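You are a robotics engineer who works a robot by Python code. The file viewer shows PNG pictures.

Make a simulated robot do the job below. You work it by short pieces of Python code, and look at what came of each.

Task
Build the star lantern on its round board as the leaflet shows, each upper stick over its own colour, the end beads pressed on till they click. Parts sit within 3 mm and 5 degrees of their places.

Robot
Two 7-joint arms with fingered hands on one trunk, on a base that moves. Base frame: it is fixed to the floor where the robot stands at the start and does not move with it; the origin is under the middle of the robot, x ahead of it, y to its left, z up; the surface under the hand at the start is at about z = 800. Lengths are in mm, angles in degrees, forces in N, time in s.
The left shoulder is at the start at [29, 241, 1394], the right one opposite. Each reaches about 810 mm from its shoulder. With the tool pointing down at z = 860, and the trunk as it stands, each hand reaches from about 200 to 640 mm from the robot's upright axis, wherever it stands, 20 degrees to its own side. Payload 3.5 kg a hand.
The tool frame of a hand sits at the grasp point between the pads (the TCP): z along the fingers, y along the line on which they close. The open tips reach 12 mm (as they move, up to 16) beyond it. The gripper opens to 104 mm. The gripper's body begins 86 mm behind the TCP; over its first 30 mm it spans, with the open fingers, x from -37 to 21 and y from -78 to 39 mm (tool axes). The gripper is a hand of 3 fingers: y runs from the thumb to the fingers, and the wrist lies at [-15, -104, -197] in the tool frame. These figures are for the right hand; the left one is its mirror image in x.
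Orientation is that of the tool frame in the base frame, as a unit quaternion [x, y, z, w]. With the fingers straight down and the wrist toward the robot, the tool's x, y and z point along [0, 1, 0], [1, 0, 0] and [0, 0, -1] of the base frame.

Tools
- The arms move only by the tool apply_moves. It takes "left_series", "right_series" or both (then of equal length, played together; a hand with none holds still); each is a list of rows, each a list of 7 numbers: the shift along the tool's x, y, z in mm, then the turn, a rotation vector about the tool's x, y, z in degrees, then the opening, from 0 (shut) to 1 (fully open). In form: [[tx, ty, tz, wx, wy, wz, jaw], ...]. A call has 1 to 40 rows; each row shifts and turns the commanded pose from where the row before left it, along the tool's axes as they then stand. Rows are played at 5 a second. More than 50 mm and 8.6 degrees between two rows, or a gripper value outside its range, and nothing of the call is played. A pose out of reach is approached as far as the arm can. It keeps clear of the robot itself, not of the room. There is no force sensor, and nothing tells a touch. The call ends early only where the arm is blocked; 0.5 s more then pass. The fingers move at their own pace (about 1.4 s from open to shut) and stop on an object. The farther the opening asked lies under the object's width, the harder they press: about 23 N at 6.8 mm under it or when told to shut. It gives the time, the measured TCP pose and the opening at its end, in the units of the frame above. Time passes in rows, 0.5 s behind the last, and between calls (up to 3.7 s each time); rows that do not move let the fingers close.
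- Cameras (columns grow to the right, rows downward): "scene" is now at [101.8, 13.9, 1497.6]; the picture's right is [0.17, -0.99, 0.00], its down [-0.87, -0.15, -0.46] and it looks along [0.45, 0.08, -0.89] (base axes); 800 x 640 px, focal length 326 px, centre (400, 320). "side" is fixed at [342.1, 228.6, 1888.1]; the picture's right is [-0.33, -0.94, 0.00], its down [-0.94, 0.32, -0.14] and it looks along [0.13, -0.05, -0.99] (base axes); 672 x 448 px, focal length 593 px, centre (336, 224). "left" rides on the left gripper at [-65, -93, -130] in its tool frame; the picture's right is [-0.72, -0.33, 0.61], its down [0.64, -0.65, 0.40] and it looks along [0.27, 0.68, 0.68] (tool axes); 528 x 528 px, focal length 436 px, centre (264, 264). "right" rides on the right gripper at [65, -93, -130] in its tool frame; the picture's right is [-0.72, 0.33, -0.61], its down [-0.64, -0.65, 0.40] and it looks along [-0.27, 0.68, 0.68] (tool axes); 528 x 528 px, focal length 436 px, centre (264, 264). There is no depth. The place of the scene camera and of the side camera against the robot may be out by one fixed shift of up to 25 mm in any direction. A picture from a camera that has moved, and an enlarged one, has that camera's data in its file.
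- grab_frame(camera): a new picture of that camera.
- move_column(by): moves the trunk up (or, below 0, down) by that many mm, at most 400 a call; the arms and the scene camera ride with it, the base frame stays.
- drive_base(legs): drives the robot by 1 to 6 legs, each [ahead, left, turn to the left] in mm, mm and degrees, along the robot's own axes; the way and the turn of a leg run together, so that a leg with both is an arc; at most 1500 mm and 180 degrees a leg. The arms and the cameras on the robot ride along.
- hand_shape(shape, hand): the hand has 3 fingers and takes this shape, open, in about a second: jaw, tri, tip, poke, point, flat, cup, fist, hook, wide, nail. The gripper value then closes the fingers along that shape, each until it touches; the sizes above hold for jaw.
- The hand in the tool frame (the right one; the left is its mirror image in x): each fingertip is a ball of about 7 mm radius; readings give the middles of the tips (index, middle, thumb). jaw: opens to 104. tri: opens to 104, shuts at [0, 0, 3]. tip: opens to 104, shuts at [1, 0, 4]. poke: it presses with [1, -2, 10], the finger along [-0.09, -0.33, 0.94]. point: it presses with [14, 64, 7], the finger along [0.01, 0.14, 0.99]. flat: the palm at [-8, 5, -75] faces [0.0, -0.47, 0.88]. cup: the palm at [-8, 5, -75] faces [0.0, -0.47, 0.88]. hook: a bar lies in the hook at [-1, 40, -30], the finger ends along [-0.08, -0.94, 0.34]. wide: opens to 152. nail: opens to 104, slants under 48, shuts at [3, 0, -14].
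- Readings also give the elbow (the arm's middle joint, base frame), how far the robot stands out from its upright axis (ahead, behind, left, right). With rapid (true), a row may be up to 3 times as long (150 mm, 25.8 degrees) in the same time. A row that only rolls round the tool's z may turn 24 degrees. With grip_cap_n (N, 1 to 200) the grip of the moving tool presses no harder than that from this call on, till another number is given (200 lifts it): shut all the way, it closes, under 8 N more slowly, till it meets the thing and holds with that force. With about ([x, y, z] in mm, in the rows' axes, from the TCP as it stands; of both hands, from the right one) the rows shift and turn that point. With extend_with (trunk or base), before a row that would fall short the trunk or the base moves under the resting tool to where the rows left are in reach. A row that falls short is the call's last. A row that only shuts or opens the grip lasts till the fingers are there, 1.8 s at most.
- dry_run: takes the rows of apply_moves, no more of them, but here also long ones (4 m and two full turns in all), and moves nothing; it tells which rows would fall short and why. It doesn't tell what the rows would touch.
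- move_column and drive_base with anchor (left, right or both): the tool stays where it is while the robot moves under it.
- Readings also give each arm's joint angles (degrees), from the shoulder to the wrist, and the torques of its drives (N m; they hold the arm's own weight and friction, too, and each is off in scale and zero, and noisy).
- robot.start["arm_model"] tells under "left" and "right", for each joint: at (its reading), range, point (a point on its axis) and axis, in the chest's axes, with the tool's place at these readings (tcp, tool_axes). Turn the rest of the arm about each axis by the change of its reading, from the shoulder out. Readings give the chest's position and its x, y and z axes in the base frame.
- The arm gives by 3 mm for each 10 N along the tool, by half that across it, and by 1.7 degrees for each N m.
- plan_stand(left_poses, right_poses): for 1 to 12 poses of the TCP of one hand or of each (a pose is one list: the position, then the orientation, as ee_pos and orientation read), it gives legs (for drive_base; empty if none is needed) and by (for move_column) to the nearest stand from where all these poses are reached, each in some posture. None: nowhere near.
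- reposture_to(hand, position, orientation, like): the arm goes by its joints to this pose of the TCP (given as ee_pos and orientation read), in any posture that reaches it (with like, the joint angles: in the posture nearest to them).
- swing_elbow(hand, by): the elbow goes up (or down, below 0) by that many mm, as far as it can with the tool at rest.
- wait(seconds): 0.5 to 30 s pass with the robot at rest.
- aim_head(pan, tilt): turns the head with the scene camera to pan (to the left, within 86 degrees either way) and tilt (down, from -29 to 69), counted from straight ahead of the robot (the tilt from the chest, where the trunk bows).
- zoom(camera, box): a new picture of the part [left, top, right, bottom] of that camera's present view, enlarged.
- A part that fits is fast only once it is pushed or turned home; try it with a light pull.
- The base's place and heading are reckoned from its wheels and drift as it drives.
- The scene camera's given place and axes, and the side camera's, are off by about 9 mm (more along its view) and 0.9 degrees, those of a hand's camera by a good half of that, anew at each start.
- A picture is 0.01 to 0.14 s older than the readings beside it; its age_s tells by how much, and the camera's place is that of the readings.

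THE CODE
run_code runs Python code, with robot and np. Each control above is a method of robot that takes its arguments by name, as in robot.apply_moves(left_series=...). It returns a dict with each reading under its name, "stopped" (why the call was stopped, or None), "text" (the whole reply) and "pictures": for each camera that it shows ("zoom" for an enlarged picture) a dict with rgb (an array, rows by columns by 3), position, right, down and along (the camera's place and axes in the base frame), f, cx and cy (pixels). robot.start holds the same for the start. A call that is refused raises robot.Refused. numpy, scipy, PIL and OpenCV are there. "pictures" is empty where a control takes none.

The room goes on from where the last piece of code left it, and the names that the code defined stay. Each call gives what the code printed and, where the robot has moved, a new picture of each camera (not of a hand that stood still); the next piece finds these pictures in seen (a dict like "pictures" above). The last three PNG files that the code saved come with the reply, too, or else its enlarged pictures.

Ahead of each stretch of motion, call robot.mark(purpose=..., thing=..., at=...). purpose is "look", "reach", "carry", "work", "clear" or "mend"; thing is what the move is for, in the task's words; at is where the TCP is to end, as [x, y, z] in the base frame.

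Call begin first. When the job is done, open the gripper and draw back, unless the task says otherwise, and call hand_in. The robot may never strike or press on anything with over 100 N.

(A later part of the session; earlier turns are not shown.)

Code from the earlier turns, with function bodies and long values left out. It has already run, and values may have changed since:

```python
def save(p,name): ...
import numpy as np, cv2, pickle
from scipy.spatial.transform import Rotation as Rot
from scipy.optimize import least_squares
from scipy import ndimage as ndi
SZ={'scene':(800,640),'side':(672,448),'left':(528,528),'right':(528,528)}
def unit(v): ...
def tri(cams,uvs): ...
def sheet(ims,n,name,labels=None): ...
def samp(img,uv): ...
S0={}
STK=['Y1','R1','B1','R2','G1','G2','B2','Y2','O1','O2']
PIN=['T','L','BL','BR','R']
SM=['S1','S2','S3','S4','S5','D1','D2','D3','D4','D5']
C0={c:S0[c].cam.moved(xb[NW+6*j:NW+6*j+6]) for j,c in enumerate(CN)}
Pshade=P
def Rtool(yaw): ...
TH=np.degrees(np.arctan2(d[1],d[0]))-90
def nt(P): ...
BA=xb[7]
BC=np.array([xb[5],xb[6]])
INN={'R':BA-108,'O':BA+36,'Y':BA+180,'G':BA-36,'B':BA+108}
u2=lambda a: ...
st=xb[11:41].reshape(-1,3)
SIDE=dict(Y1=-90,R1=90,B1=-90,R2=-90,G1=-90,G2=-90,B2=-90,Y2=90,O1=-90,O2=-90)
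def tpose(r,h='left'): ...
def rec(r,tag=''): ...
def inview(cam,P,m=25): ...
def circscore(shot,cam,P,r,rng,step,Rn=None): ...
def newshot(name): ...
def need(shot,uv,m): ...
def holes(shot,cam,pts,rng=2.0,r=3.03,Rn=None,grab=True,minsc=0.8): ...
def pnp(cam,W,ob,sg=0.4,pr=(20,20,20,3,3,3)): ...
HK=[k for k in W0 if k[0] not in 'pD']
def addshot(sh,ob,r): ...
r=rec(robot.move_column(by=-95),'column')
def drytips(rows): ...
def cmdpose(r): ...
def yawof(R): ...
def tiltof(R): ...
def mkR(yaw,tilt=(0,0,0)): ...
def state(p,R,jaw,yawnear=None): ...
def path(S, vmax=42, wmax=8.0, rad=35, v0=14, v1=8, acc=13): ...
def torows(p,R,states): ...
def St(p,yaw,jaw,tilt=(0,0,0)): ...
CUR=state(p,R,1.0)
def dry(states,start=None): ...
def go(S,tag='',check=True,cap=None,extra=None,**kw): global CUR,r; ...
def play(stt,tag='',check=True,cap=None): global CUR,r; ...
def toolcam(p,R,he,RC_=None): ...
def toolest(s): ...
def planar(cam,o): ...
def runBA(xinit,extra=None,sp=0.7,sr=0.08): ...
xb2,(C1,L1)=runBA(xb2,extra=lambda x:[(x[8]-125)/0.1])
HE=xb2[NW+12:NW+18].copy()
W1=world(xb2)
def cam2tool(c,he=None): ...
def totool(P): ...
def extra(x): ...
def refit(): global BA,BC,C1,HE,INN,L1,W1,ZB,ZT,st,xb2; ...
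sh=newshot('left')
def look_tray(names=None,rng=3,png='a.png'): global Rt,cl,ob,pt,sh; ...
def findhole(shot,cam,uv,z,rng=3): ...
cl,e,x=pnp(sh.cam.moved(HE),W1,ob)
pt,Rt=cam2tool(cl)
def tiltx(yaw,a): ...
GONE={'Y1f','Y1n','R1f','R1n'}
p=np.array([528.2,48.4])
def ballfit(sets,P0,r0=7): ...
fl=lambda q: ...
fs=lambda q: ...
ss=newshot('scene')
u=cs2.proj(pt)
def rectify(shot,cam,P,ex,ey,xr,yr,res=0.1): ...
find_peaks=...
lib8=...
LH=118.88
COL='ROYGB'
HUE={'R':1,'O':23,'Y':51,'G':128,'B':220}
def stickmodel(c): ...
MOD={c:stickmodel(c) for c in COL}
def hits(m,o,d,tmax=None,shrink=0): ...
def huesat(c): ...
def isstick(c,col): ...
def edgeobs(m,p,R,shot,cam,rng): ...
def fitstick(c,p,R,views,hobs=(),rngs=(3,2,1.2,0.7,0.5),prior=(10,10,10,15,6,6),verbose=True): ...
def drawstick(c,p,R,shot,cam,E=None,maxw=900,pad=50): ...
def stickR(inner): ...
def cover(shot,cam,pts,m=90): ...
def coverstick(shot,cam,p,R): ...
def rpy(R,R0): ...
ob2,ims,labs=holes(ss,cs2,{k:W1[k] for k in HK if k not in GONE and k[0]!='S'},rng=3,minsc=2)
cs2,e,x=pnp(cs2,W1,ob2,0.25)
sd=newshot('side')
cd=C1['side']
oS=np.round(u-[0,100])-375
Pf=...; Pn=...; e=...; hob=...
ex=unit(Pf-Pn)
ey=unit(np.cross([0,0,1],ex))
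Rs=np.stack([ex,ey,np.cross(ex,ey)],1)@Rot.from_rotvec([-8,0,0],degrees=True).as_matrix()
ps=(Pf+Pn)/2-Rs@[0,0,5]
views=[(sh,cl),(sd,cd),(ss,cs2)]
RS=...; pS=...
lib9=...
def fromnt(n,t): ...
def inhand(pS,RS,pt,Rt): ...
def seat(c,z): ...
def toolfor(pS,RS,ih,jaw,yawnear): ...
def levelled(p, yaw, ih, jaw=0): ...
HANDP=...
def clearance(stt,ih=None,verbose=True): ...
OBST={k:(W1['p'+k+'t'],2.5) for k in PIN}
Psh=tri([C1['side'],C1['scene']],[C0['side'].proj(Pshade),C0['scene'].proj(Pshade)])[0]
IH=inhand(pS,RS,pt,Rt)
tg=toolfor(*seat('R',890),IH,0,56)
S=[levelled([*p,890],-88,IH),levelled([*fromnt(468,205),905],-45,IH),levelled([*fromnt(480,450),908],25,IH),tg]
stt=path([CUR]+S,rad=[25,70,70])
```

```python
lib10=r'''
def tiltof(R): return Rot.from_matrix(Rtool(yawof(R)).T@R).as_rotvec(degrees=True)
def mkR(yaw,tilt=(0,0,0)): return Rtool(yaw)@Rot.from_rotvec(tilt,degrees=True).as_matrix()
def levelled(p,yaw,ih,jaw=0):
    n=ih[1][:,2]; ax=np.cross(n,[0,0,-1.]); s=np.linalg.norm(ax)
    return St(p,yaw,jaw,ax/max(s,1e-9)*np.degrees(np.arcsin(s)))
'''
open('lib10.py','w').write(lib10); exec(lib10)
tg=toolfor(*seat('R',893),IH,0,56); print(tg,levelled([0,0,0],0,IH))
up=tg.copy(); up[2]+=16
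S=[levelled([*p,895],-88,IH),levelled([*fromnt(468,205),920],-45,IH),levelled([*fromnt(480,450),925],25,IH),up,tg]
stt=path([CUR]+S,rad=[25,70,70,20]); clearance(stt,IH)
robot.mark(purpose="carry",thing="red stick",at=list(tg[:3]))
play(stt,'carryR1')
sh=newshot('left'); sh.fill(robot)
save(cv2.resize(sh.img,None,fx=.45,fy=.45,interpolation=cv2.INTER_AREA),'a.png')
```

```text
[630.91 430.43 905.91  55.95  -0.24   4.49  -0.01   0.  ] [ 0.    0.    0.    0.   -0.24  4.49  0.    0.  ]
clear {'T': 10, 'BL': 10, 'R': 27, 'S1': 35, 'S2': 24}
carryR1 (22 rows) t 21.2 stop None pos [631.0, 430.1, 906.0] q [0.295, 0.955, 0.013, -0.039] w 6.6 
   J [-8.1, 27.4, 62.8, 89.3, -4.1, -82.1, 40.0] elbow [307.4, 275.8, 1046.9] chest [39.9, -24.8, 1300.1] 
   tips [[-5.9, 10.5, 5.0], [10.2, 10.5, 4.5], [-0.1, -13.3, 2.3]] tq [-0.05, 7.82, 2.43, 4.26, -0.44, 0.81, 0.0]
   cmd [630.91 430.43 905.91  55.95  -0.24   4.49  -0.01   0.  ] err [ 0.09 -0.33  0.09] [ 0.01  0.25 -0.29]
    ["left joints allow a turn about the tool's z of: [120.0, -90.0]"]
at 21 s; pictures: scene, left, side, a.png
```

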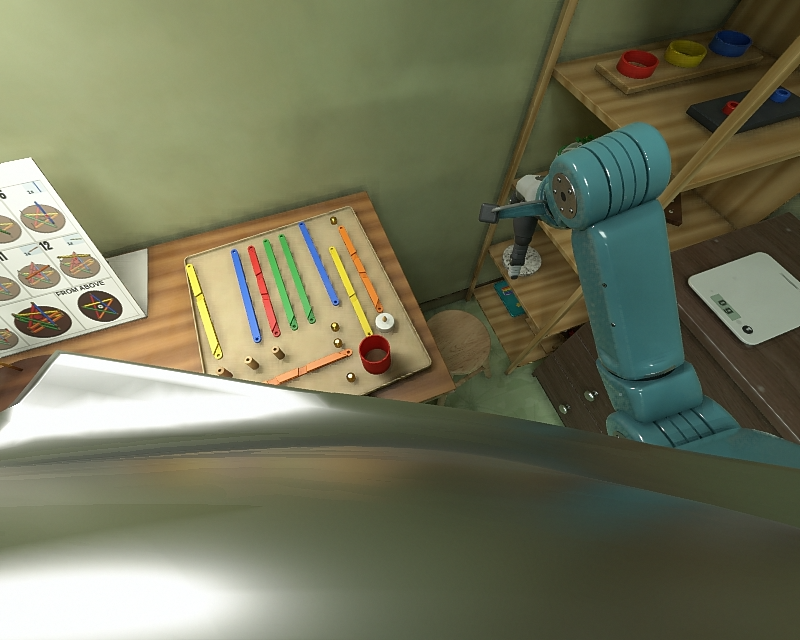

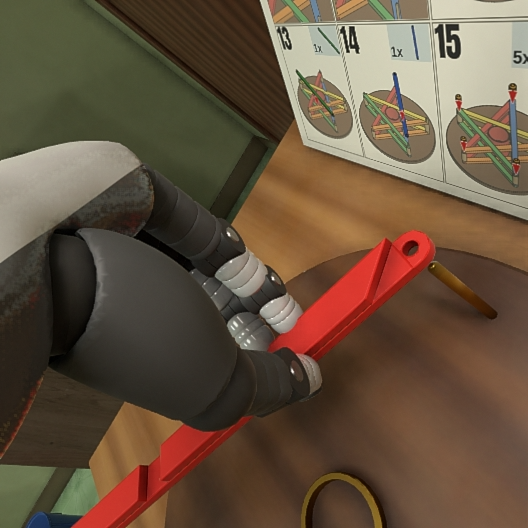

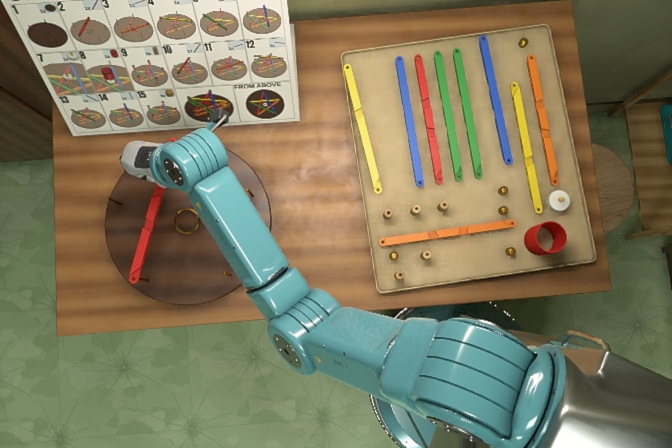

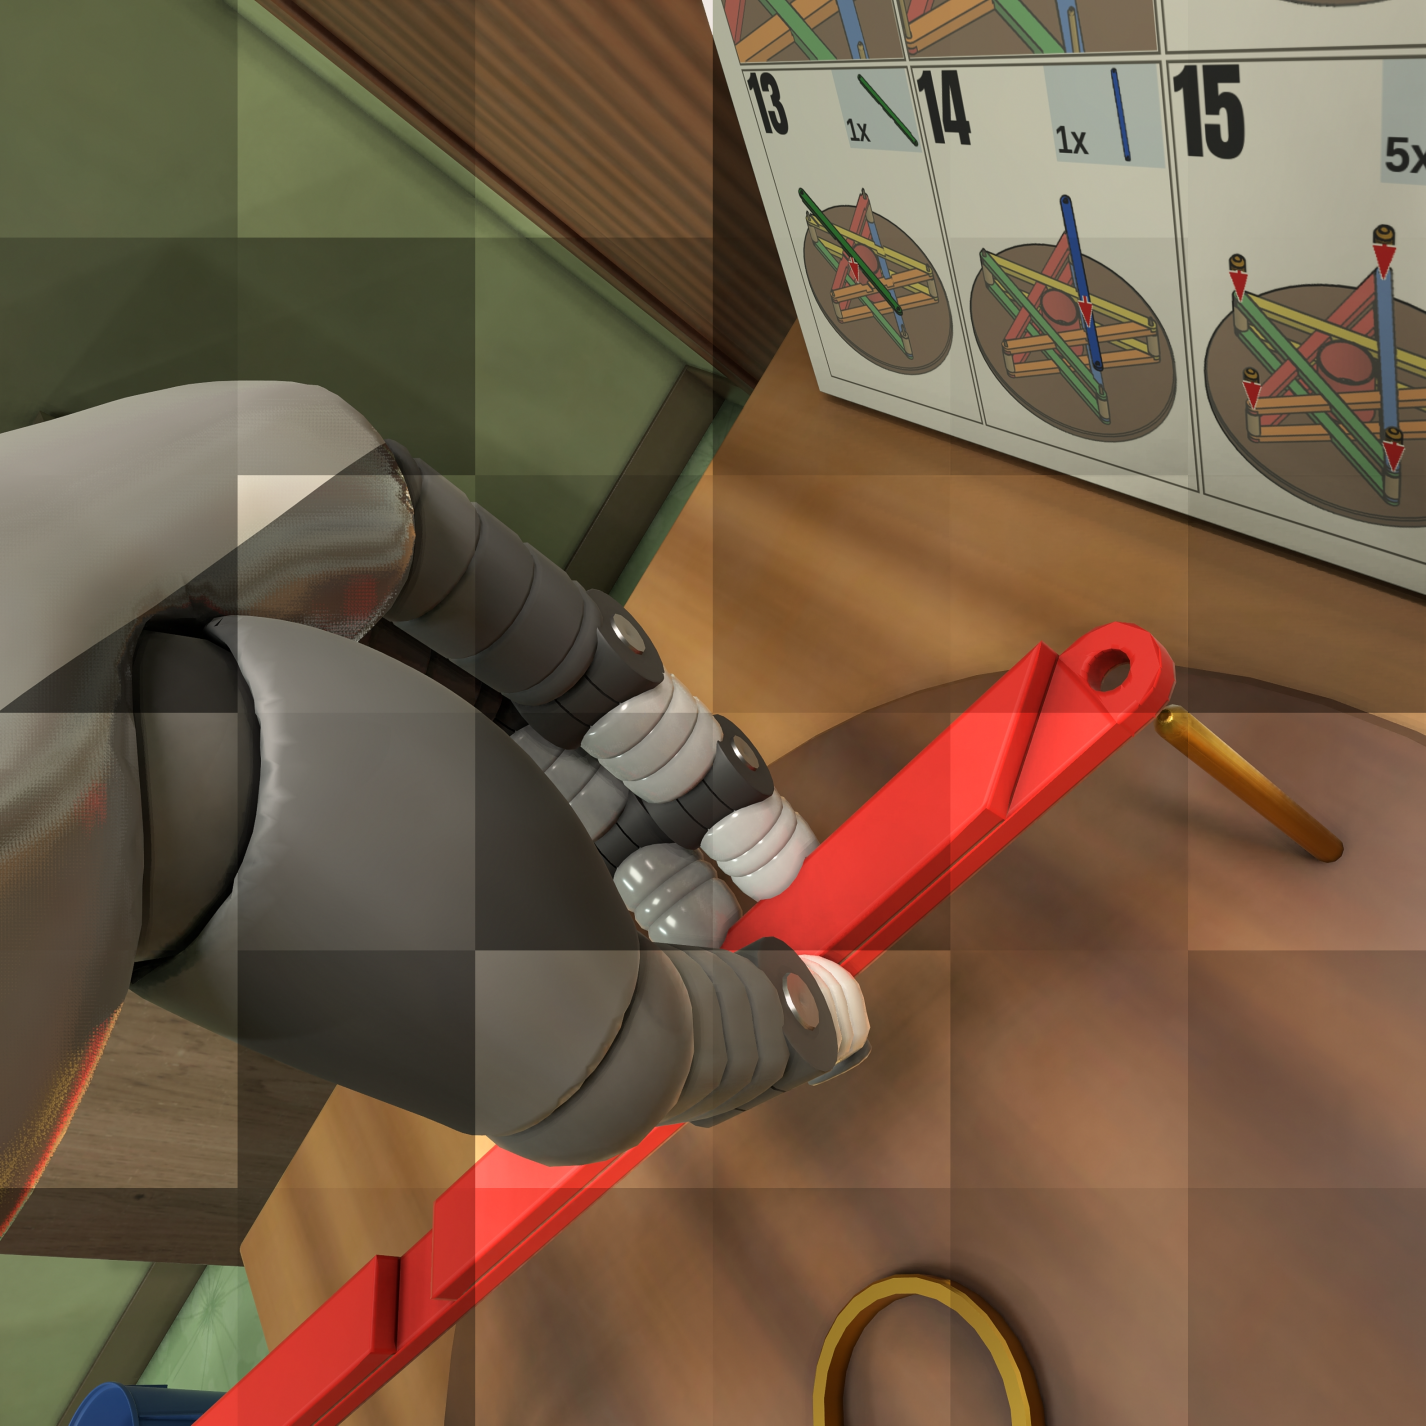

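```python
lib11=r'''
PR=2.3; PH=65.8; CONE=3.0; TIPR=0.9; RINGH=6.0
def pinxy(k):
    j=PIN.index(k); return BC+125*u2(BA+72*j)
def boardpts(cam,zlo=None,ring=True,pins=None):
    # points on outlines, tangents and labels; zlo: height per pin under which it is covered
    P=[];D=[];Lb=[]
    for k in (pins or PIN):
        c=pinxy(k); v=cam.pos[:2]-c; dd=np.linalg.norm(v); v=v/dd; w=np.array([-v[1],v[0]]); z0=(zlo or {}).get(k,0)
        al=np.arccos(min(PR/dd,1))
        for s in (-1,1):
            n=v*np.cos(al)+s*w*np.sin(al)
            for z in np.arange(z0+4,PH-CONE-1,4 if z0<40 else 1.5): P.append(np.r_[c+n*PR,ZB+z]);D.append([0,0,1.]);Lb.append('side')
        if z0==0:
            for a in np.radians(np.arange(-50,51,20)):
                n=v*np.cos(a)+w*np.sin(a); P.append(np.r_[c+n*PR,ZB]);D.append([-n[1],n[0],0]);Lb.append('base')
    if ring:
        for a in np.radians(np.arange(0,360,7.5)):
            n=np.array([np.cos(a),np.sin(a)])
            for rr,lb in ((20.0,'rin'),(22.9,'rout')): P.append(np.r_[BC+n*rr,ZB+RINGH]);D.append([-n[1],n[0],0]);Lb.append(lb)
    return np.array(P),np.array(D),np.array(Lb)
def genedges(shot,cam,P,D,rng,thr=0.03):
    uv=cam.proj(P); tv=cam.proj(P+D*0.5)-uv; nv=unit(np.stack([-tv[:,1],tv[:,0]],1)); px=cam.f/((P-cam.pos)@cam.R[:,2]); W,H=SZ[cam.name]; mg=(rng+1)*px
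    idx=np.where((px>0)&(uv[:,0]>mg)&(uv[:,1]>mg)&(uv[:,0]<6*W-mg)&(uv[:,1]<6*H-mg))[0]
    if len(idx)==0: return idx,np.zeros((0,2)),np.zeros((0,2)),np.zeros(0)
    uv,nv,px=uv[idx],nv[idx],px[idx]; ts=np.arange(-rng-0.5,rng+0.501,0.05)
    c=samp(shot.img,uv[:,None]+nv[:,None]*ts[None,:,None]*px[:,None,None]); K=10
    c=ndi.gaussian_filter1d(c,max(0.7/px.mean()/0.05,1.6),axis=1,mode='nearest')
    h,s,v=huesat(c); brass=(h>18)&(h<60)&(s>0.62)&(v>0.05)
    g=np.linalg.norm(np.gradient(np.sqrt(c+4),axis=1),axis=2)[:,K:-K]*(brass[:,:-2*K]|brass[:,2*K:])*(c.sum(2).min(1)>0)[:,None]; tt=ts[K:-K]
    j=(g*np.exp(-0.5*(tt/(1.0*rng))**2)).argmax(1); gm=g[np.arange(len(j)),j]; te=np.zeros(len(j))
    for k in range(len(j)):
        lo,hi=max(j[k]-6,0),j[k]+7; w=np.maximum(g[k,lo:hi]-0.5*gm[k],0); te[k]=(w*tt[lo:hi]).sum()/max(w.sum(),1e-12)
    good=(gm>thr)&(j>0)&(j<len(tt)-1)
    return idx[good],(uv+nv*(te*px)[:,None])[good],nv[good],(0.1*px+0.15)[good]
def priorcam(r,shot):
    p,R=toolest(dict(r=r,cam=shot.cam)); return toolcam(p,R,HE)
def marks(shot,cam,pts,box=None,maxw=700):
    uv=cam.proj(pts); W,H=SZ[cam.name]; uv=uv[(uv[:,0]>0)&(uv[:,1]>0)&(uv[:,0]<6*W)&(uv[:,1]<6*H)]
    l,t=np.maximum(uv.min(0)-40,0).astype(int); r_,b=(uv.max(0)+40).astype(int); im=shot.img[t:b,l:r_]; k=maxw/max(im.shape[:2])
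    im=cv2.resize(im,None,fx=k,fy=k,interpolation=cv2.INTER_AREA if k<1 else cv2.INTER_CUBIC)
    for q in uv: cv2.circle(im,tuple(int(round(x*16)) for x in ((q-[l,t])*k-0.5)),14,(0,255,255),-1,cv2.LINE_AA,4)
    return im
'''
open('lib11.py','w').write(lib11); exec(lib11)
c0=priorcam(r,sh); c=c0
sd=newshot('side'); sd.fill(robot,(600,800,1700,1850))
for rng in (3,2,1,.6,.5):
    Pb,Db,Lb=boardpts(c); idx,uv,nv,sg=genedges(sh,c,Pb,Db,rng)
    s=least_squares(lambda x:np.r_[((c0.moved(x).proj(Pb[idx])-uv)*nv).sum(1)/sg/2,x/[1,1,1,.1,.1,.1]],np.zeros(6),loss='cauchy',f_scale=max(1,2*rng)); c=c0.moved(s.x)
print(s.x,len(idx)); 
for lb in set(Lb): print(lb,(s.fun[:-6][Lb[idx]==lb]*0.2).round(2))
cT=np.r_[pinxy('T'),ZB]; v=c.pos-cT; w=unit(np.cross([0,0,1],v))
im,xs,ys=rectify(sh,c,cT,np.array([0,0,1.]),w,(-6,72),(-6,6),0.05); im=im.astype(np.uint8).copy()
for x_ in range(-5,71,1): cv2.line(im,(int((x_+6)*20),0),(int((x_+6)*20),10 if x_%5 else 24),(255,255,255),1)
prof=im[:,(xs>30)&(xs<55)].astype(float).mean(1); g=np.linalg.norm(np.gradient(prof,axis=0),axis=1); pk,_=find_peaks(g,height=3); print([(round(ys[i],2),round(g[i])) for i in pk], 'elev',np.degrees(np.arctan2(v[2]-65,np.linalg.norm(v[:2]))))
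save(im,'b.png')
Ps,Ds,Ls_=boardpts(cd)
sheet([marks(sh,c,Pb[np.char.startswith(Lb,'r')]),marks(sd,cd,Ps)],2,'c.png')
```

```text
[ 0.13 -0.19  1.36 -0.01  0.   -0.06] 81
rin [-0.06 -0.07 -0.03 -0.14 -0.02 -0.1  -0.06 -0.05 -0.11 -0.04 -0.1  -0.03 -0.06 -0.05 -0.02 -0.12 -0.04 -0.07 -0.05 -0.04 -0.09 -0.02 -0.1  -0.04]
rout [ 0.12  0.07  0.13 -0.01  0.13  0.07  0.1   0.11  0.01  0.07 -0.    0.07  0.06  0.03  0.07 -0.02  0.06  0.08  0.09  0.07  0.07]
side [ 0.17  0.09  0.06  0.06  0.07  0.09  0.1   0.08  0.09  0.08  0.09  0.1   0.1   0.12  0.11 -0.04 -0.09 -0.12 -0.11 -0.08  0.12 -0.07 -0.17 -0.16 -0.17 -0.17
 -0.17 -0.17 -0.14 -0.13]
base [-0.05  0.01  0.03 -0.02  0.01 -0.05]
[(np.float64(5.43), 6), (np.float64(2.48), 52), (np.float64(2.28), 12), (np.float64(1.88), 4), (np.float64(1.53), 3), (np.float64(1.23), 6), (np.float64(0.78), 4), (np.float64(0.63), 4), (np.float64(0.38), 4), (np.float64(0.23), 5), (np.float64(-0.87), 3), (np.float64(-2.47), 17)] elev 57.932456453168285
at 21 s; pictures: b.png, c.png
```

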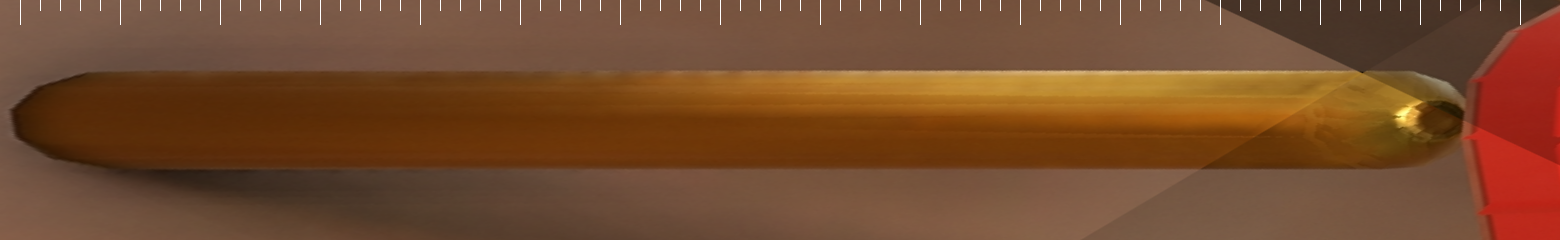

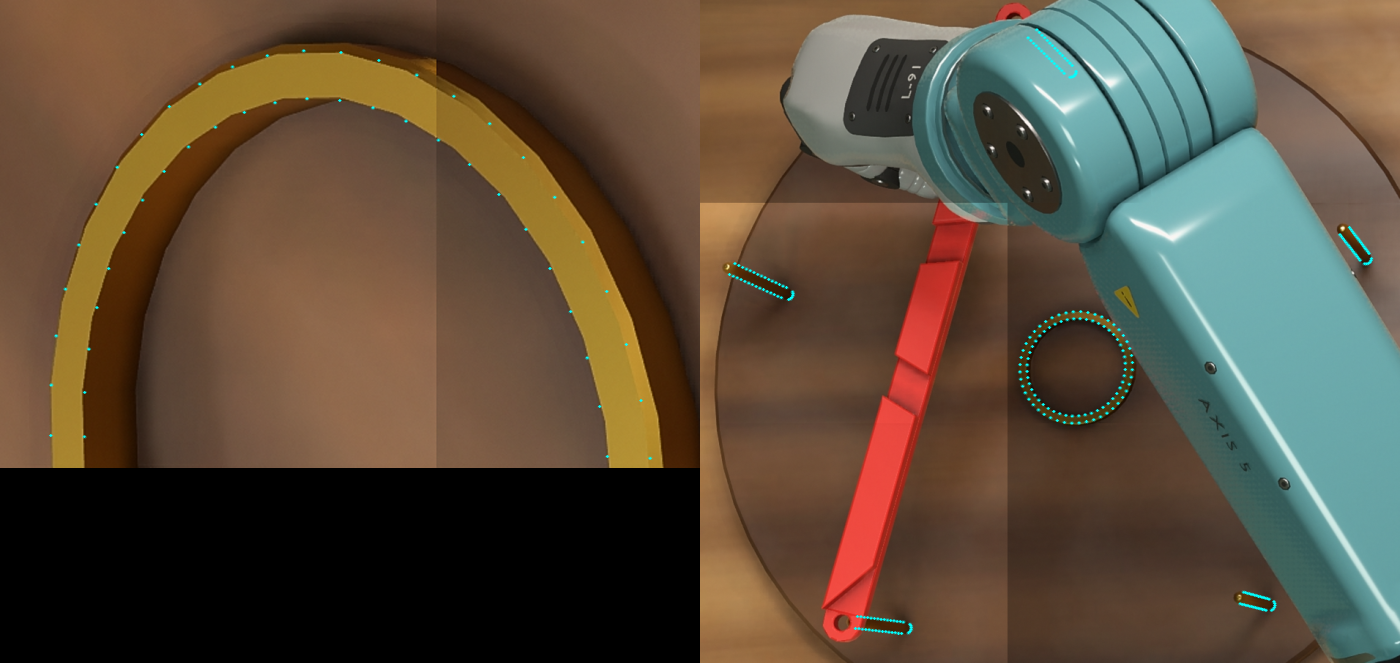

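```python
lib11=lib11.replace('PR=2.3; PH=65.8','PR=2.46; PH=66.0').replace("(20.0,'rin'),(22.9,'rout')","(20.06,'rin'),(22.83,'rout')"); open('lib11.py','w').write(lib11); exec(lib11)
lib12=r'''
ZLO={k:0 for k in PIN}; RINGVIS=True
def regcam(shot,c0,pr,rngs=(3,2,1,.6,.5),grab=True,tag=''):
    c=c0
    if grab:
        Pb,_,_=boardpts(c,ZLO,RINGVIS)
        for P in Pb[::3]:
            if inview(c,P,5): need(shot,c.proj(P),min(6*c.f/((P-c.pos)@c.R[:,2]),100))
    for rng in rngs:
        Pb,Db,Lb=boardpts(c,ZLO,RINGVIS); idx,uv,nv,sg=genedges(shot,c,Pb,Db,rng)
        s=least_squares(lambda x:np.r_[((c0.moved(x).proj(Pb[idx])-uv)*nv).sum(1)/sg/2,x/pr] if len(idx) else x,np.zeros(6),loss='cauchy',f_scale=max(1,2*rng)); c=c0.moved(s.x)
    e=np.abs(s.fun[:-6])*0.2
    print(tag,'reg',s.x,{str(l):int(((Lb[idx]==l)&(e<0.2)).sum()) for l in set(Lb[idx])},'of',len(idx),'med',np.median(e).round(3) if len(e) else None)
    return c,(Pb[idx],uv,nv,sg)
def jointfit(col,p,R,sh,cl,c0,bo,others,pr=(1,1,1,.1,.1,.1),rngs=(3,2,1.2,.7,.5)):
    m=MOD[col]; pr=np.array(pr,float); p0,R0=p.copy(),R.copy()
    xc=np.r_[c0.R.T@(cl.pos-c0.pos),rpy(cl.R,c0.R)]
    for rng in rngs:
        views=[(sh,c0.moved(xc))]+others; E=[edgeobs(m,p,R,s,cm,rng) for s,cm in views]; HO=[]
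        if rng<1.5:
            for vi,(s,cm) in enumerate(views):
                for s_ in (-1,1):
                    o,_,_=holes(s,cm,{s_:p+R@m['holes'][s_]},rng=0.75,Rn=R,grab=False,minsc=1.2)
                    if o and isstick(samp(s.img,cm.proj(p+(m['holes'][s_]+np.array([[0,5,0],[0,-5,0],[5*s_,0,0]]))@R.T)),col).sum()>=2: HO.append((vi,s_,o[s_]))
        def upd(x): return p+R@x[:3],R@Rot.from_rotvec(x[3:6],degrees=True).as_matrix()
        def f(x,parts=False):
            pp,RR=upd(x); cams=[c0.moved(x[6:])]+[c for _,c in others]; o=[]
            for cm,(idx,uv,nv,sg) in zip(cams,E): o.append(((cm.proj(pp+m['P'][idx]@RR.T)-uv)*nv).sum(1)/sg/2)
            o.append(((cams[0].proj(bo[0])-bo[1])*bo[2]).sum(1)/bo[3]/2 if len(bo[0]) else np.zeros(0))
            for vi,s_,uv in HO:
                cm=cams[vi]; Q=pp+RR@m['holes'][s_]; o.append(np.tile((cm.proj(Q)-uv)/(0.1*cm.f/((Q-cm.pos)@cm.R[:,2])+0.1),2))
            o.append(np.r_[np.r_[R0.T@(pp-p0),rpy(RR,R0)]/[10,10,10,15,6,6],x[6:]/pr])
            return o if parts else np.concatenate(o)
        s=least_squares(f,np.r_[np.zeros(6),xc],loss='cauchy',f_scale=max(0.7,rng*1.4)); parts=f(s.x,True); p,R=upd(s.x); xc=s.x[6:]
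    sd_=np.sqrt(np.diag(np.linalg.inv(s.jac.T@s.jac)))
    print('joint',[(len(a),round(float(np.median(np.abs(a))),2) if len(a) else None) for a in parts[:-1]],[(h[0],h[1]) for h in HO],'cam',xc,'sd',sd_[:6])
    return p,R,c0.moved(xc)
def report(col,p,R):
    p0,R0=seat(col,ZB); out=[]
    for s_ in (-1,1):
        h=MOD[col]['holes'][s_]-[0,0,5]; out.append(R0.T@(p+R@h-(p0+R0@h)))
    print('stick vs seat: rpy',rpy(R,R0),' -end',out[0],' +end',out[1]); return out
def measure(col,png='a.png',rngs=(3,2,1.2,.7,.5),ih=None):
    global sh,sd,cl,pS,RS,pt,Rt,IH,cd
    sh=newshot('left'); c0=priorcam(r,sh); c0.pos=c0.pos+OFFB
    cl,bo=regcam(sh,c0,np.array([1,1,1,.1,.1,.1]),tag='left')
    pt,Rt=cam2tool(cl); ih=IH if ih is None else ih; p,R=pt+Rt@ih[0],Rt@ih[1]
    coverstick(sh,cl,p,R); sd=newshot('side'); coverstick(sd,cd,p,R)
    regcam(sd,cd,np.array([3,3,.3,.002,.002,.2]),rngs=(2,1,.6),tag='side')
    pS,RS,cl=jointfit(col,p,R,sh,cl,c0,bo,[(sd,cd)],rngs=rngs)
    pt,Rt=cam2tool(cl); ihn=inhand(pS,RS,pt,Rt); print('in hand moved',ihn[0]-IH[0],rpy(ihn[1],IH[1])); IH=ihn
    print('tool-cmd',pt-CUR[:3],rpy(Rt,mkR(CUR[3],CUR[4:7])))
    sheet([drawstick(col,pS,RS,sh,cl,maxw=800),drawstick(col,pS,RS,sd,cd,maxw=700)],2,png)
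    return report(col,pS,RS)
def correct(col,z,jaw=0,dxy=(0,0)):
    # command that brings the measured stick to its seat line with its underside at z
    p1,R1=seat(col,z); p1=p1+R1@[dxy[0],dxy[1],0]; dR=R1@RS.T; Rc=dR@mkR(CUR[3],CUR[4:7]); pc=p1+dR@(pt-pS)+(CUR[:3]-pt)
    return state(pc,Rc,jaw,CUR[3])
'''
open('lib12.py','w').write(lib12); exec(lib12)
OFFB=np.zeros(3)
o=measure('R',rngs=(5,3,2,1.2,.7,.5))
```

```text
left reg [ 0.21  0.01  1.41  0.04  0.02 -0.01] {'rin': 24, 'rout': 24, 'side': 30, 'base': 6} of 84 med 0.035
side reg [ 0.15  0.03 -0.02  0.    0.   -0.  ] {'rin': 48, 'rout': 31, 'side': 110, 'base': 24} of 221 med 0.076
joint [(161, 0.28), (207, 0.41), (84, 0.19), (4, 0.07), (4, 0.17)] [(0, -1), (1, 1)] cam [ 0.05  0.14  1.32  0.07  0.04 -0.06] sd [0.06 0.11 0.22 0.43 0.22 0.1 ]
in hand moved [ 0.59 -1.13 -0.77] [-0.64 -1.89  1.77]
tool-cmd [ 0.19  0.13 -0.99] [0.07 0.1  0.27]
stick vs seat: rpy [-0.56 -1.99  1.5 ]  -end [ 0.58 -2.48 73.96]  +end [ 0.35  3.8  82.18]
at 21 s; pictures: a.png
```

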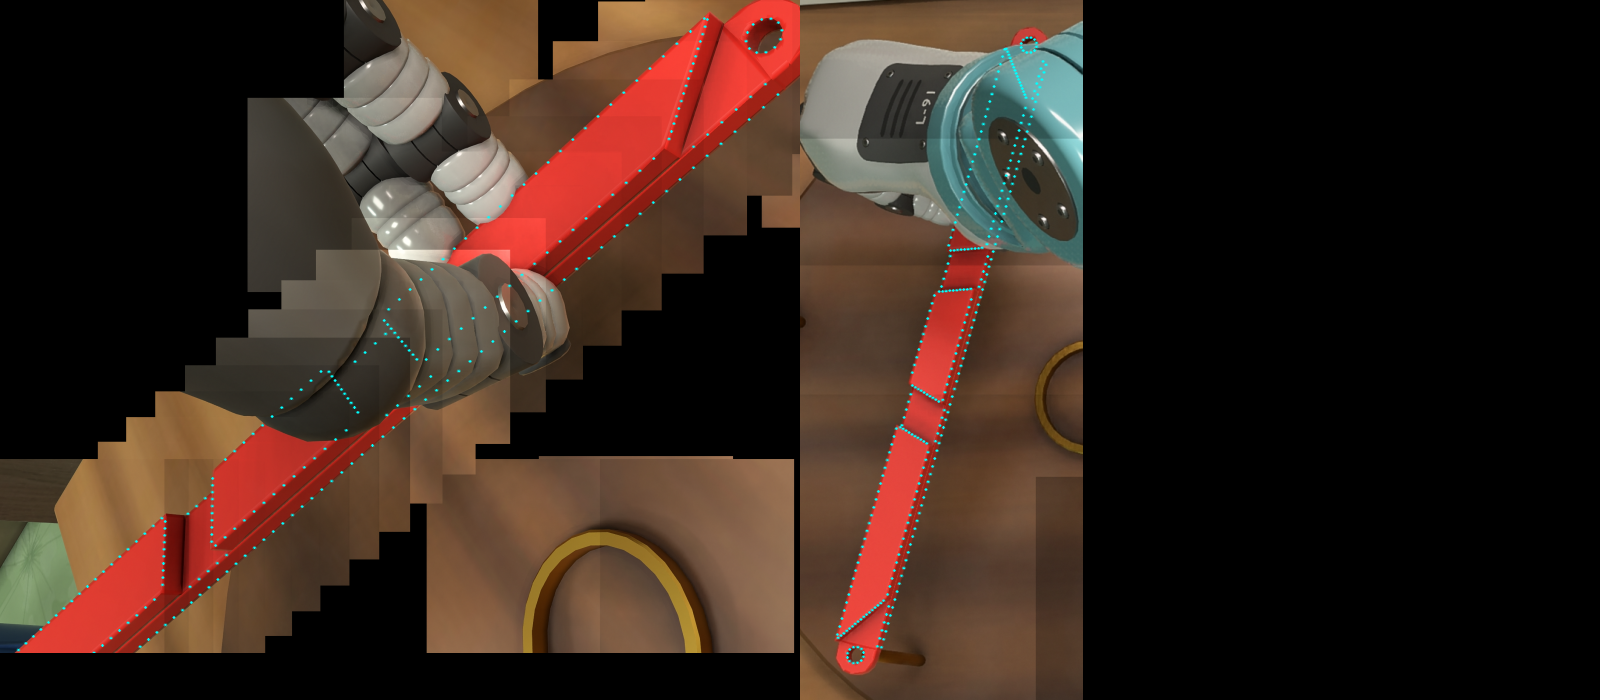

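```python
def stepto(tg,n,tag,hold=1,cap=None):
    w=np.linspace(0,1,n+1)[1:]; w=1-(1-w)**1.5
    return play([CUR+(tg-CUR)*a for a in w]+[tg]*hold,tag,check=False,cap=cap)
OFFB=cl.pos-priorcam(r,sh).pos; print(OFFB)
tg=correct('R',ZB+69); print(tg)
robot.mark(purpose="carry",thing="red stick",at=list(tg[:3]))
stepto(tg,3,'alignR1')
o=measure('R')
```

```text
[ 0.04  0.95 -0.94]
[630.5  429.75 898.92  54.45   0.3    2.5    0.01   0.  ]
alignR1 (4 rows) t 22.0 stop None pos [631.7, 429.3, 898.1] q [0.305, 0.952, 0.005, -0.021] w 6.6 
   J [-8.5, 26.2, 63.9, 89.2, -2.1, -79.4, 39.2] elbow [302.6, 273.8, 1044.5] chest [39.8, -24.7, 1300.1] 
   tips [[-5.9, 10.5, 5.0], [10.2, 10.5, 4.5], [-0.1, -13.3, 2.3]] tq [0.44, 7.68, 2.21, 4.44, -0.49, 0.85, 0.05]
   cmd [630.5  429.75 898.92  54.45   0.3    2.5    0.01   0.  ] err [ 1.2  -0.45 -0.82] [ 0.07 -0.09  0.03]
    ["left joints allow a turn about the tool's z of: [110.0, -90.0]"]
left reg [-0.33  0.27 -0.78 -0.02  0.01 -0.07] {'rin': 23, 'rout': 23, 'side': 27, 'base': 6} of 80 med 0.044
side reg [ 0.14  0.05  0.01  0.    0.   -0.  ] {'rin': 38, 'rout': 22, 'side': 110, 'base': 24} of 203 med 0.08
joint [(160, 0.26), (203, 0.34), (80, 0.21), (4, 0.21), (4, 0.52), (4, 0.29)] [(0, -1), (1, -1), (1, 1)] cam [-1.36 -0.54 -0.29 -0.22  0.29 -0.05] sd [0.06 0.09 0.19 0.42 0.18 0.08]
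in hand moved [-0.09 -0.11 -0.14] [-0.28  0.24 -0.1 ]
tool-cmd [ 0.93  0.14 -1.4 ] [ 0.17 -0.08 -0.15]
stick vs seat: rpy [-0.19  0.41  0.33]  -end [-0.74 -0.52 69.39]  +end [-0.75  0.84 67.69]
at 22 s; pictures: scene, left, side, a.png
```

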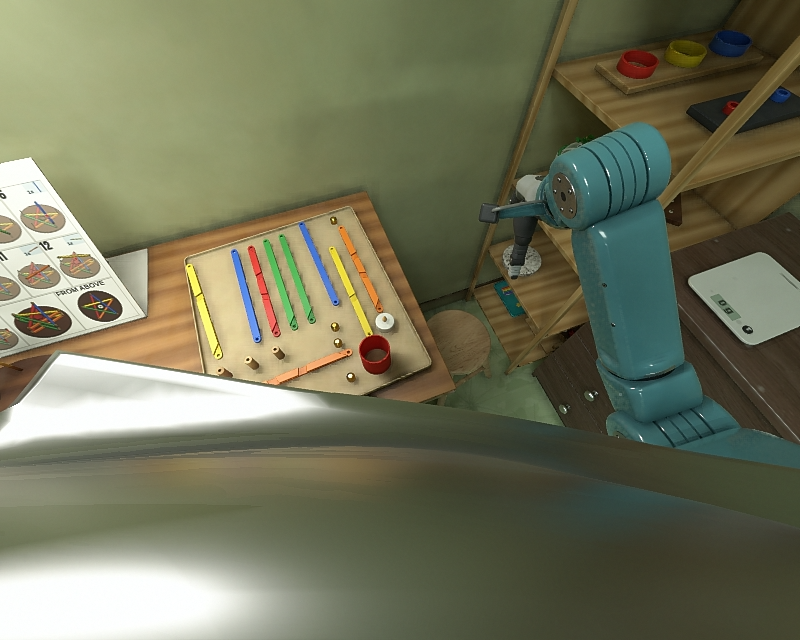

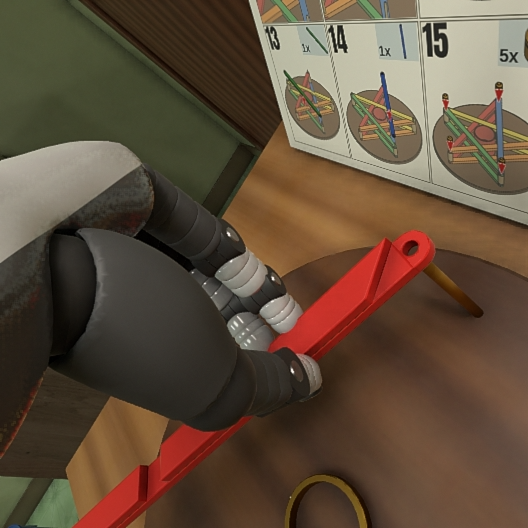

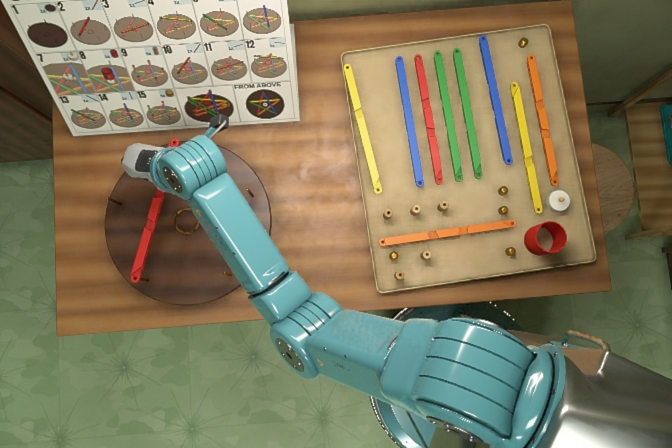

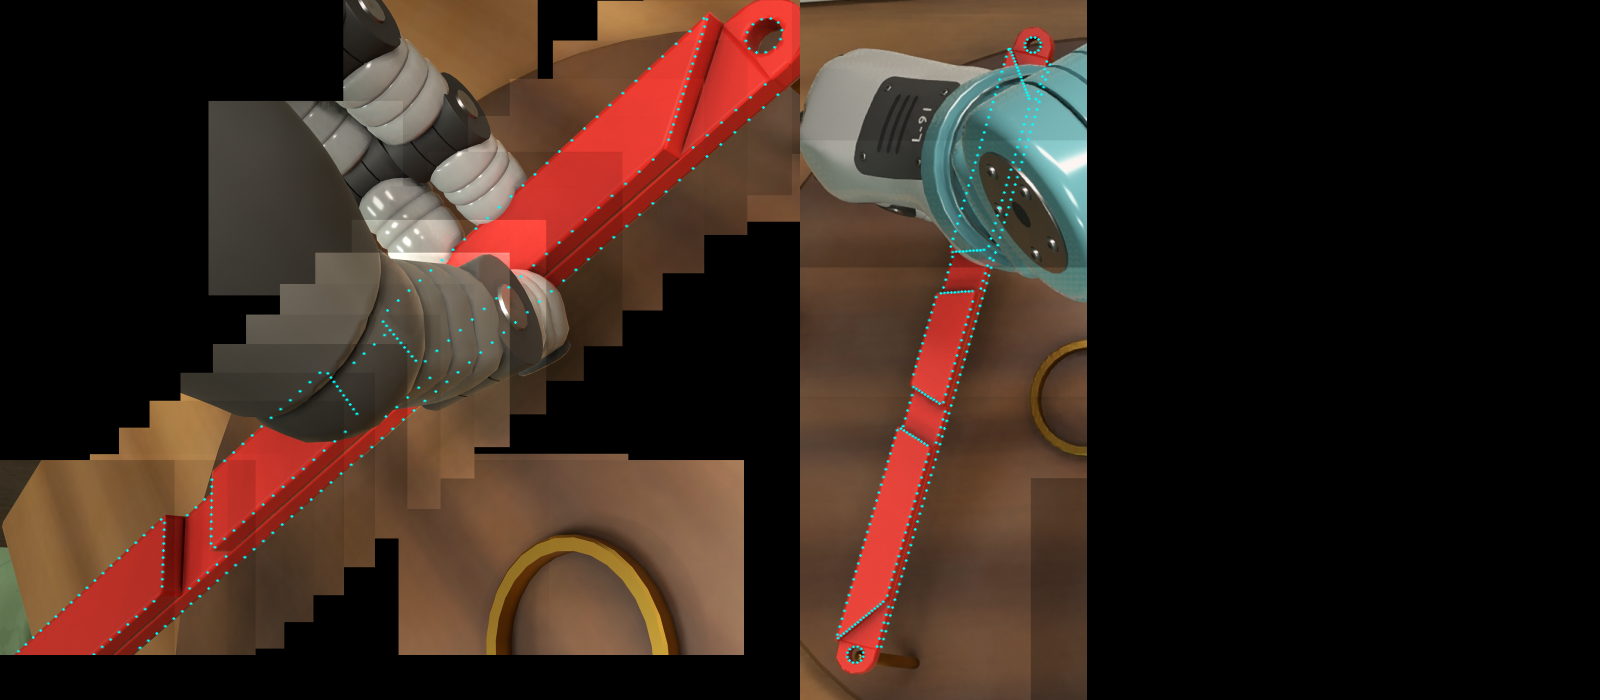

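```python
t0=correct('R',ZB+68); 
def dz(s,d): s=s.copy(); s[2]+=d; return s
robot.mark(purpose="carry",thing="red stick",at=list(dz(t0,-18)[:3]))
play([t0,dz(t0,-2),dz(t0,-5),dz(t0,-9),dz(t0,-14),dz(t0,-18)],'threadR1',check=False)
o=measure('R')
```

```text
threadR1 (6 rows) t 23.6 stop None pos [631.9, 430.9, 880.1] q [0.309, 0.951, 0.002, -0.027] w 6.6 
   J [-8.2, 25.8, 63.2, 86.1, -2.5, -76.5, 39.2] elbow [299.1, 271.3, 1042.5] chest [39.9, -24.7, 1300.1] 
   tips [[-5.9, 10.5, 5.0], [10.2, 10.5, 4.5], [-0.1, -13.3, 2.3]] tq [0.62, 8.28, 2.17, 4.44, -0.48, 0.82, 0.04]
   cmd [629.9  430.   879.94  54.12   0.5    2.9    0.01   0.  ] err [2.   0.9  0.16] [-0.13  0.23 -0.1 ]
    ["left joints allow a turn about the tool's z of: [110.0, -80.0]"]
left reg [ 0.24  0.73 -1.74 -0.03  0.01 -0.04] {'rin': 23, 'rout': 23, 'side': 21, 'base': 6} of 73 med 0.035
side reg [ 0.15  0.06  0.03  0.    0.   -0.  ] {'rin': 42, 'rout': 24, 'side': 106, 'base': 24} of 203 med 0.073
joint [(160, 0.24), (203, 0.35), (73, 0.22), (4, 0.39)] [(0, -1)] cam [-0.26 -0.41 -1.15 -0.35  0.18  0.01] sd [0.09 0.1  0.22 0.43 0.24 0.11]
in hand moved [-0.09 -0.28  0.18] [0.01 0.13 0.3 ]
tool-cmd [ 1.45  0.24 -1.31] [ 0.59  0.1  -0.07]
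stick vs seat: rpy [ 0.43 -0.06  0.24]  -end [-0.4  -0.55 49.99]  +end [-0.4   0.44 50.25]
at 24 s; pictures: scene, left, side, a.png
```

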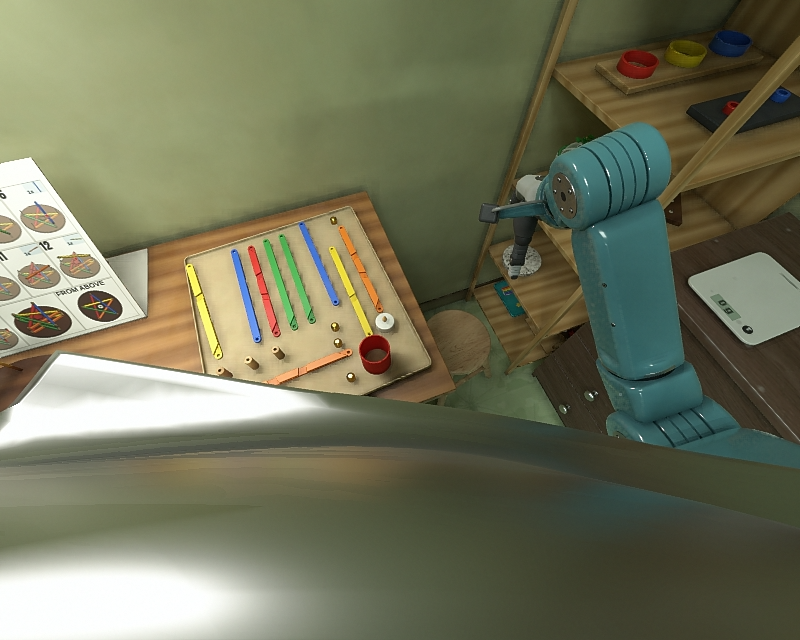

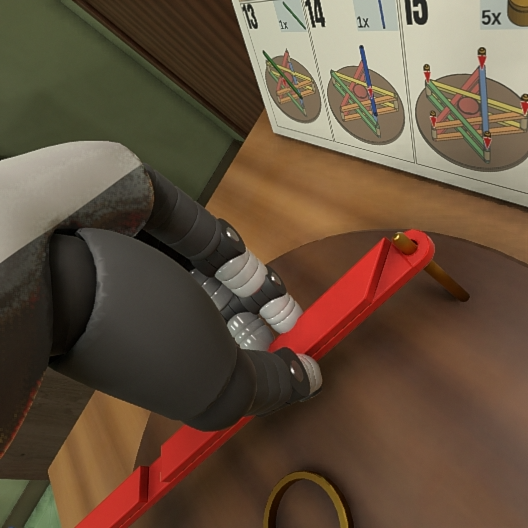

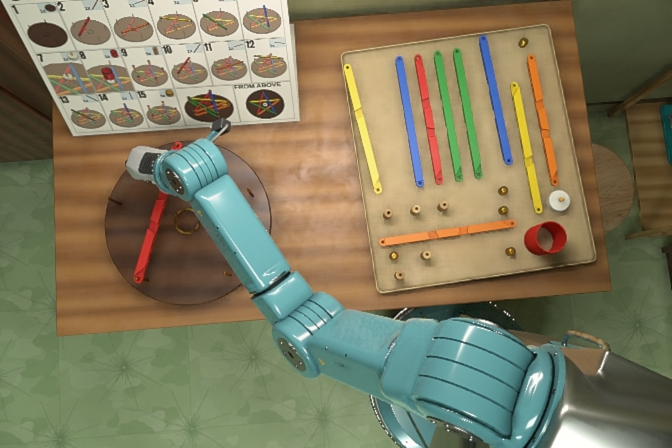

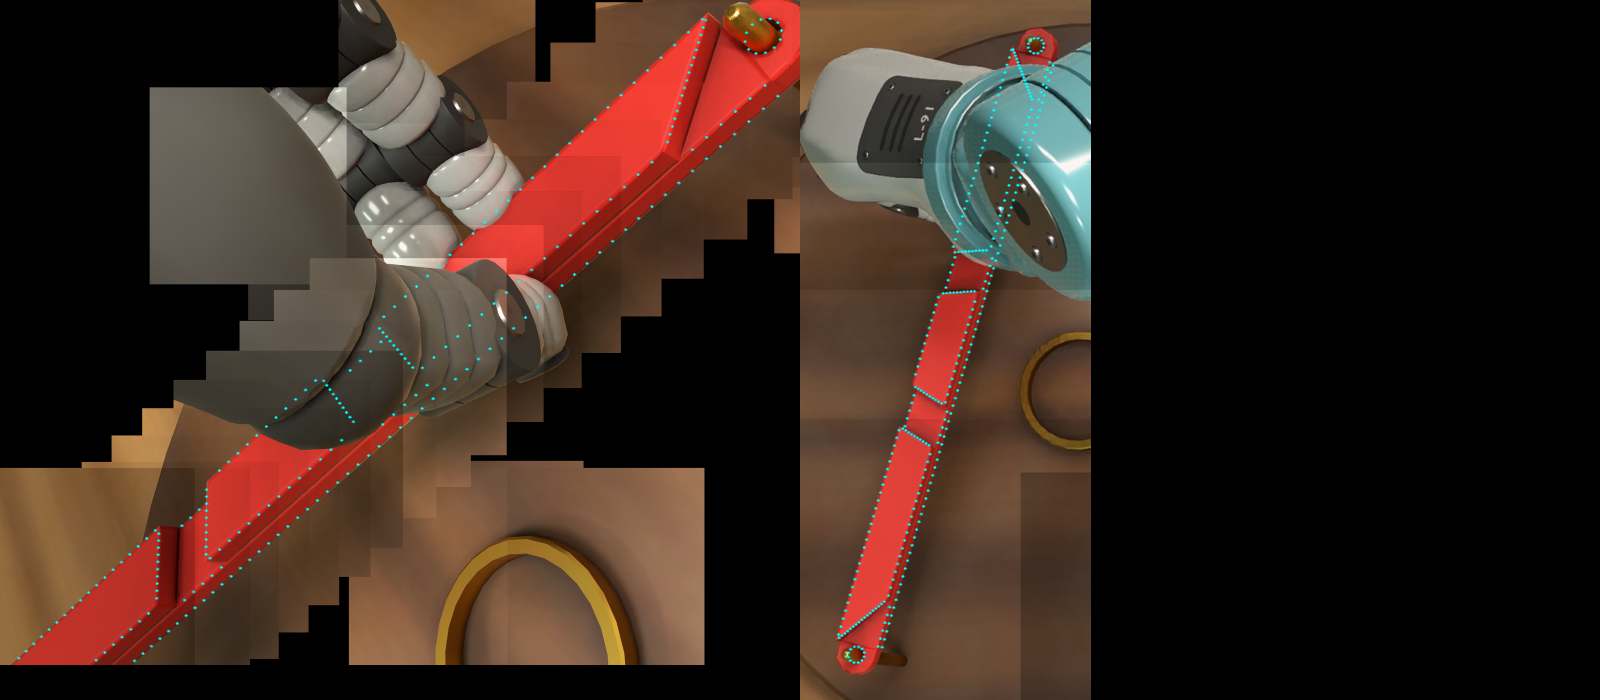

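```python
t0=correct('R',ZB+50); t0[4:7]=CUR[4:7]; t0[3]=CUR[3]-0.15; print(t0-CUR)
robot.mark(purpose="carry",thing="red stick",at=list(dz(t0,-49.5)[:3]))
play([dz(t0,-d) for d in (6,15,25,35,43,47.5,49.5)],'seatR1',check=False)
o=measure('R')
```

```text
[-0.57 -0.11 -0.05 -0.15  0.    0.    0.    0.  ]
seatR1 (7 rows) t 25.2 stop None pos [631.2, 429.2, 830.1] q [0.309, 0.951, 0.003, -0.027] w 6.6 
   J [-6.8, 24.4, 61.3, 77.8, -4.8, -67.7, 41.3] elbow [300.9, 259.1, 1036.7] chest [39.9, -24.7, 1300.1] 
   tips [[-5.9, 10.5, 5.0], [10.2, 10.5, 4.5], [-0.1, -13.3, 2.3]] tq [0.63, 7.37, 1.99, 4.54, -0.25, 0.62, 0.04]
   cmd [629.33 429.89 830.39  53.97   0.5    2.9    0.01   0.  ] err [ 1.87 -0.69 -0.29] [-0.02  0.19  0.04]
    ["left joints allow a turn about the tool's z of: [90.0, -70.0]"]
left reg [-0.96  0.44 -1.57  0.02  0.02  0.04] {'rin': 22, 'rout': 18, 'side': 28, 'base': 0} of 75 med 0.043
side reg [ 0.16  0.14 -0.02 -0.   -0.    0.01] {'rin': 48, 'rout': 22, 'side': 124, 'base': 18} of 227 med 0.079
joint [(155, 0.28), (205, 0.34), (75, 0.23), (4, 0.26)] [(0, -1)] cam [-1.06  0.24 -1.52 -0.03  0.01 -0.03] sd [0.08 0.1  0.19 0.44 0.25 0.1 ]
in hand moved [0.07 0.07 0.92] [ 1.03  0.39 -0.06]
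tool-cmd [ 1.54 -0.32  0.27] [ 0.21  0.11 -0.14]
stick vs seat: rpy [1.07 0.34 0.08]  -end [-0.26  0.34  1.92]  +end [-0.26  0.7   0.53]
at 25 s; pictures: scene, left, side, a.png
```

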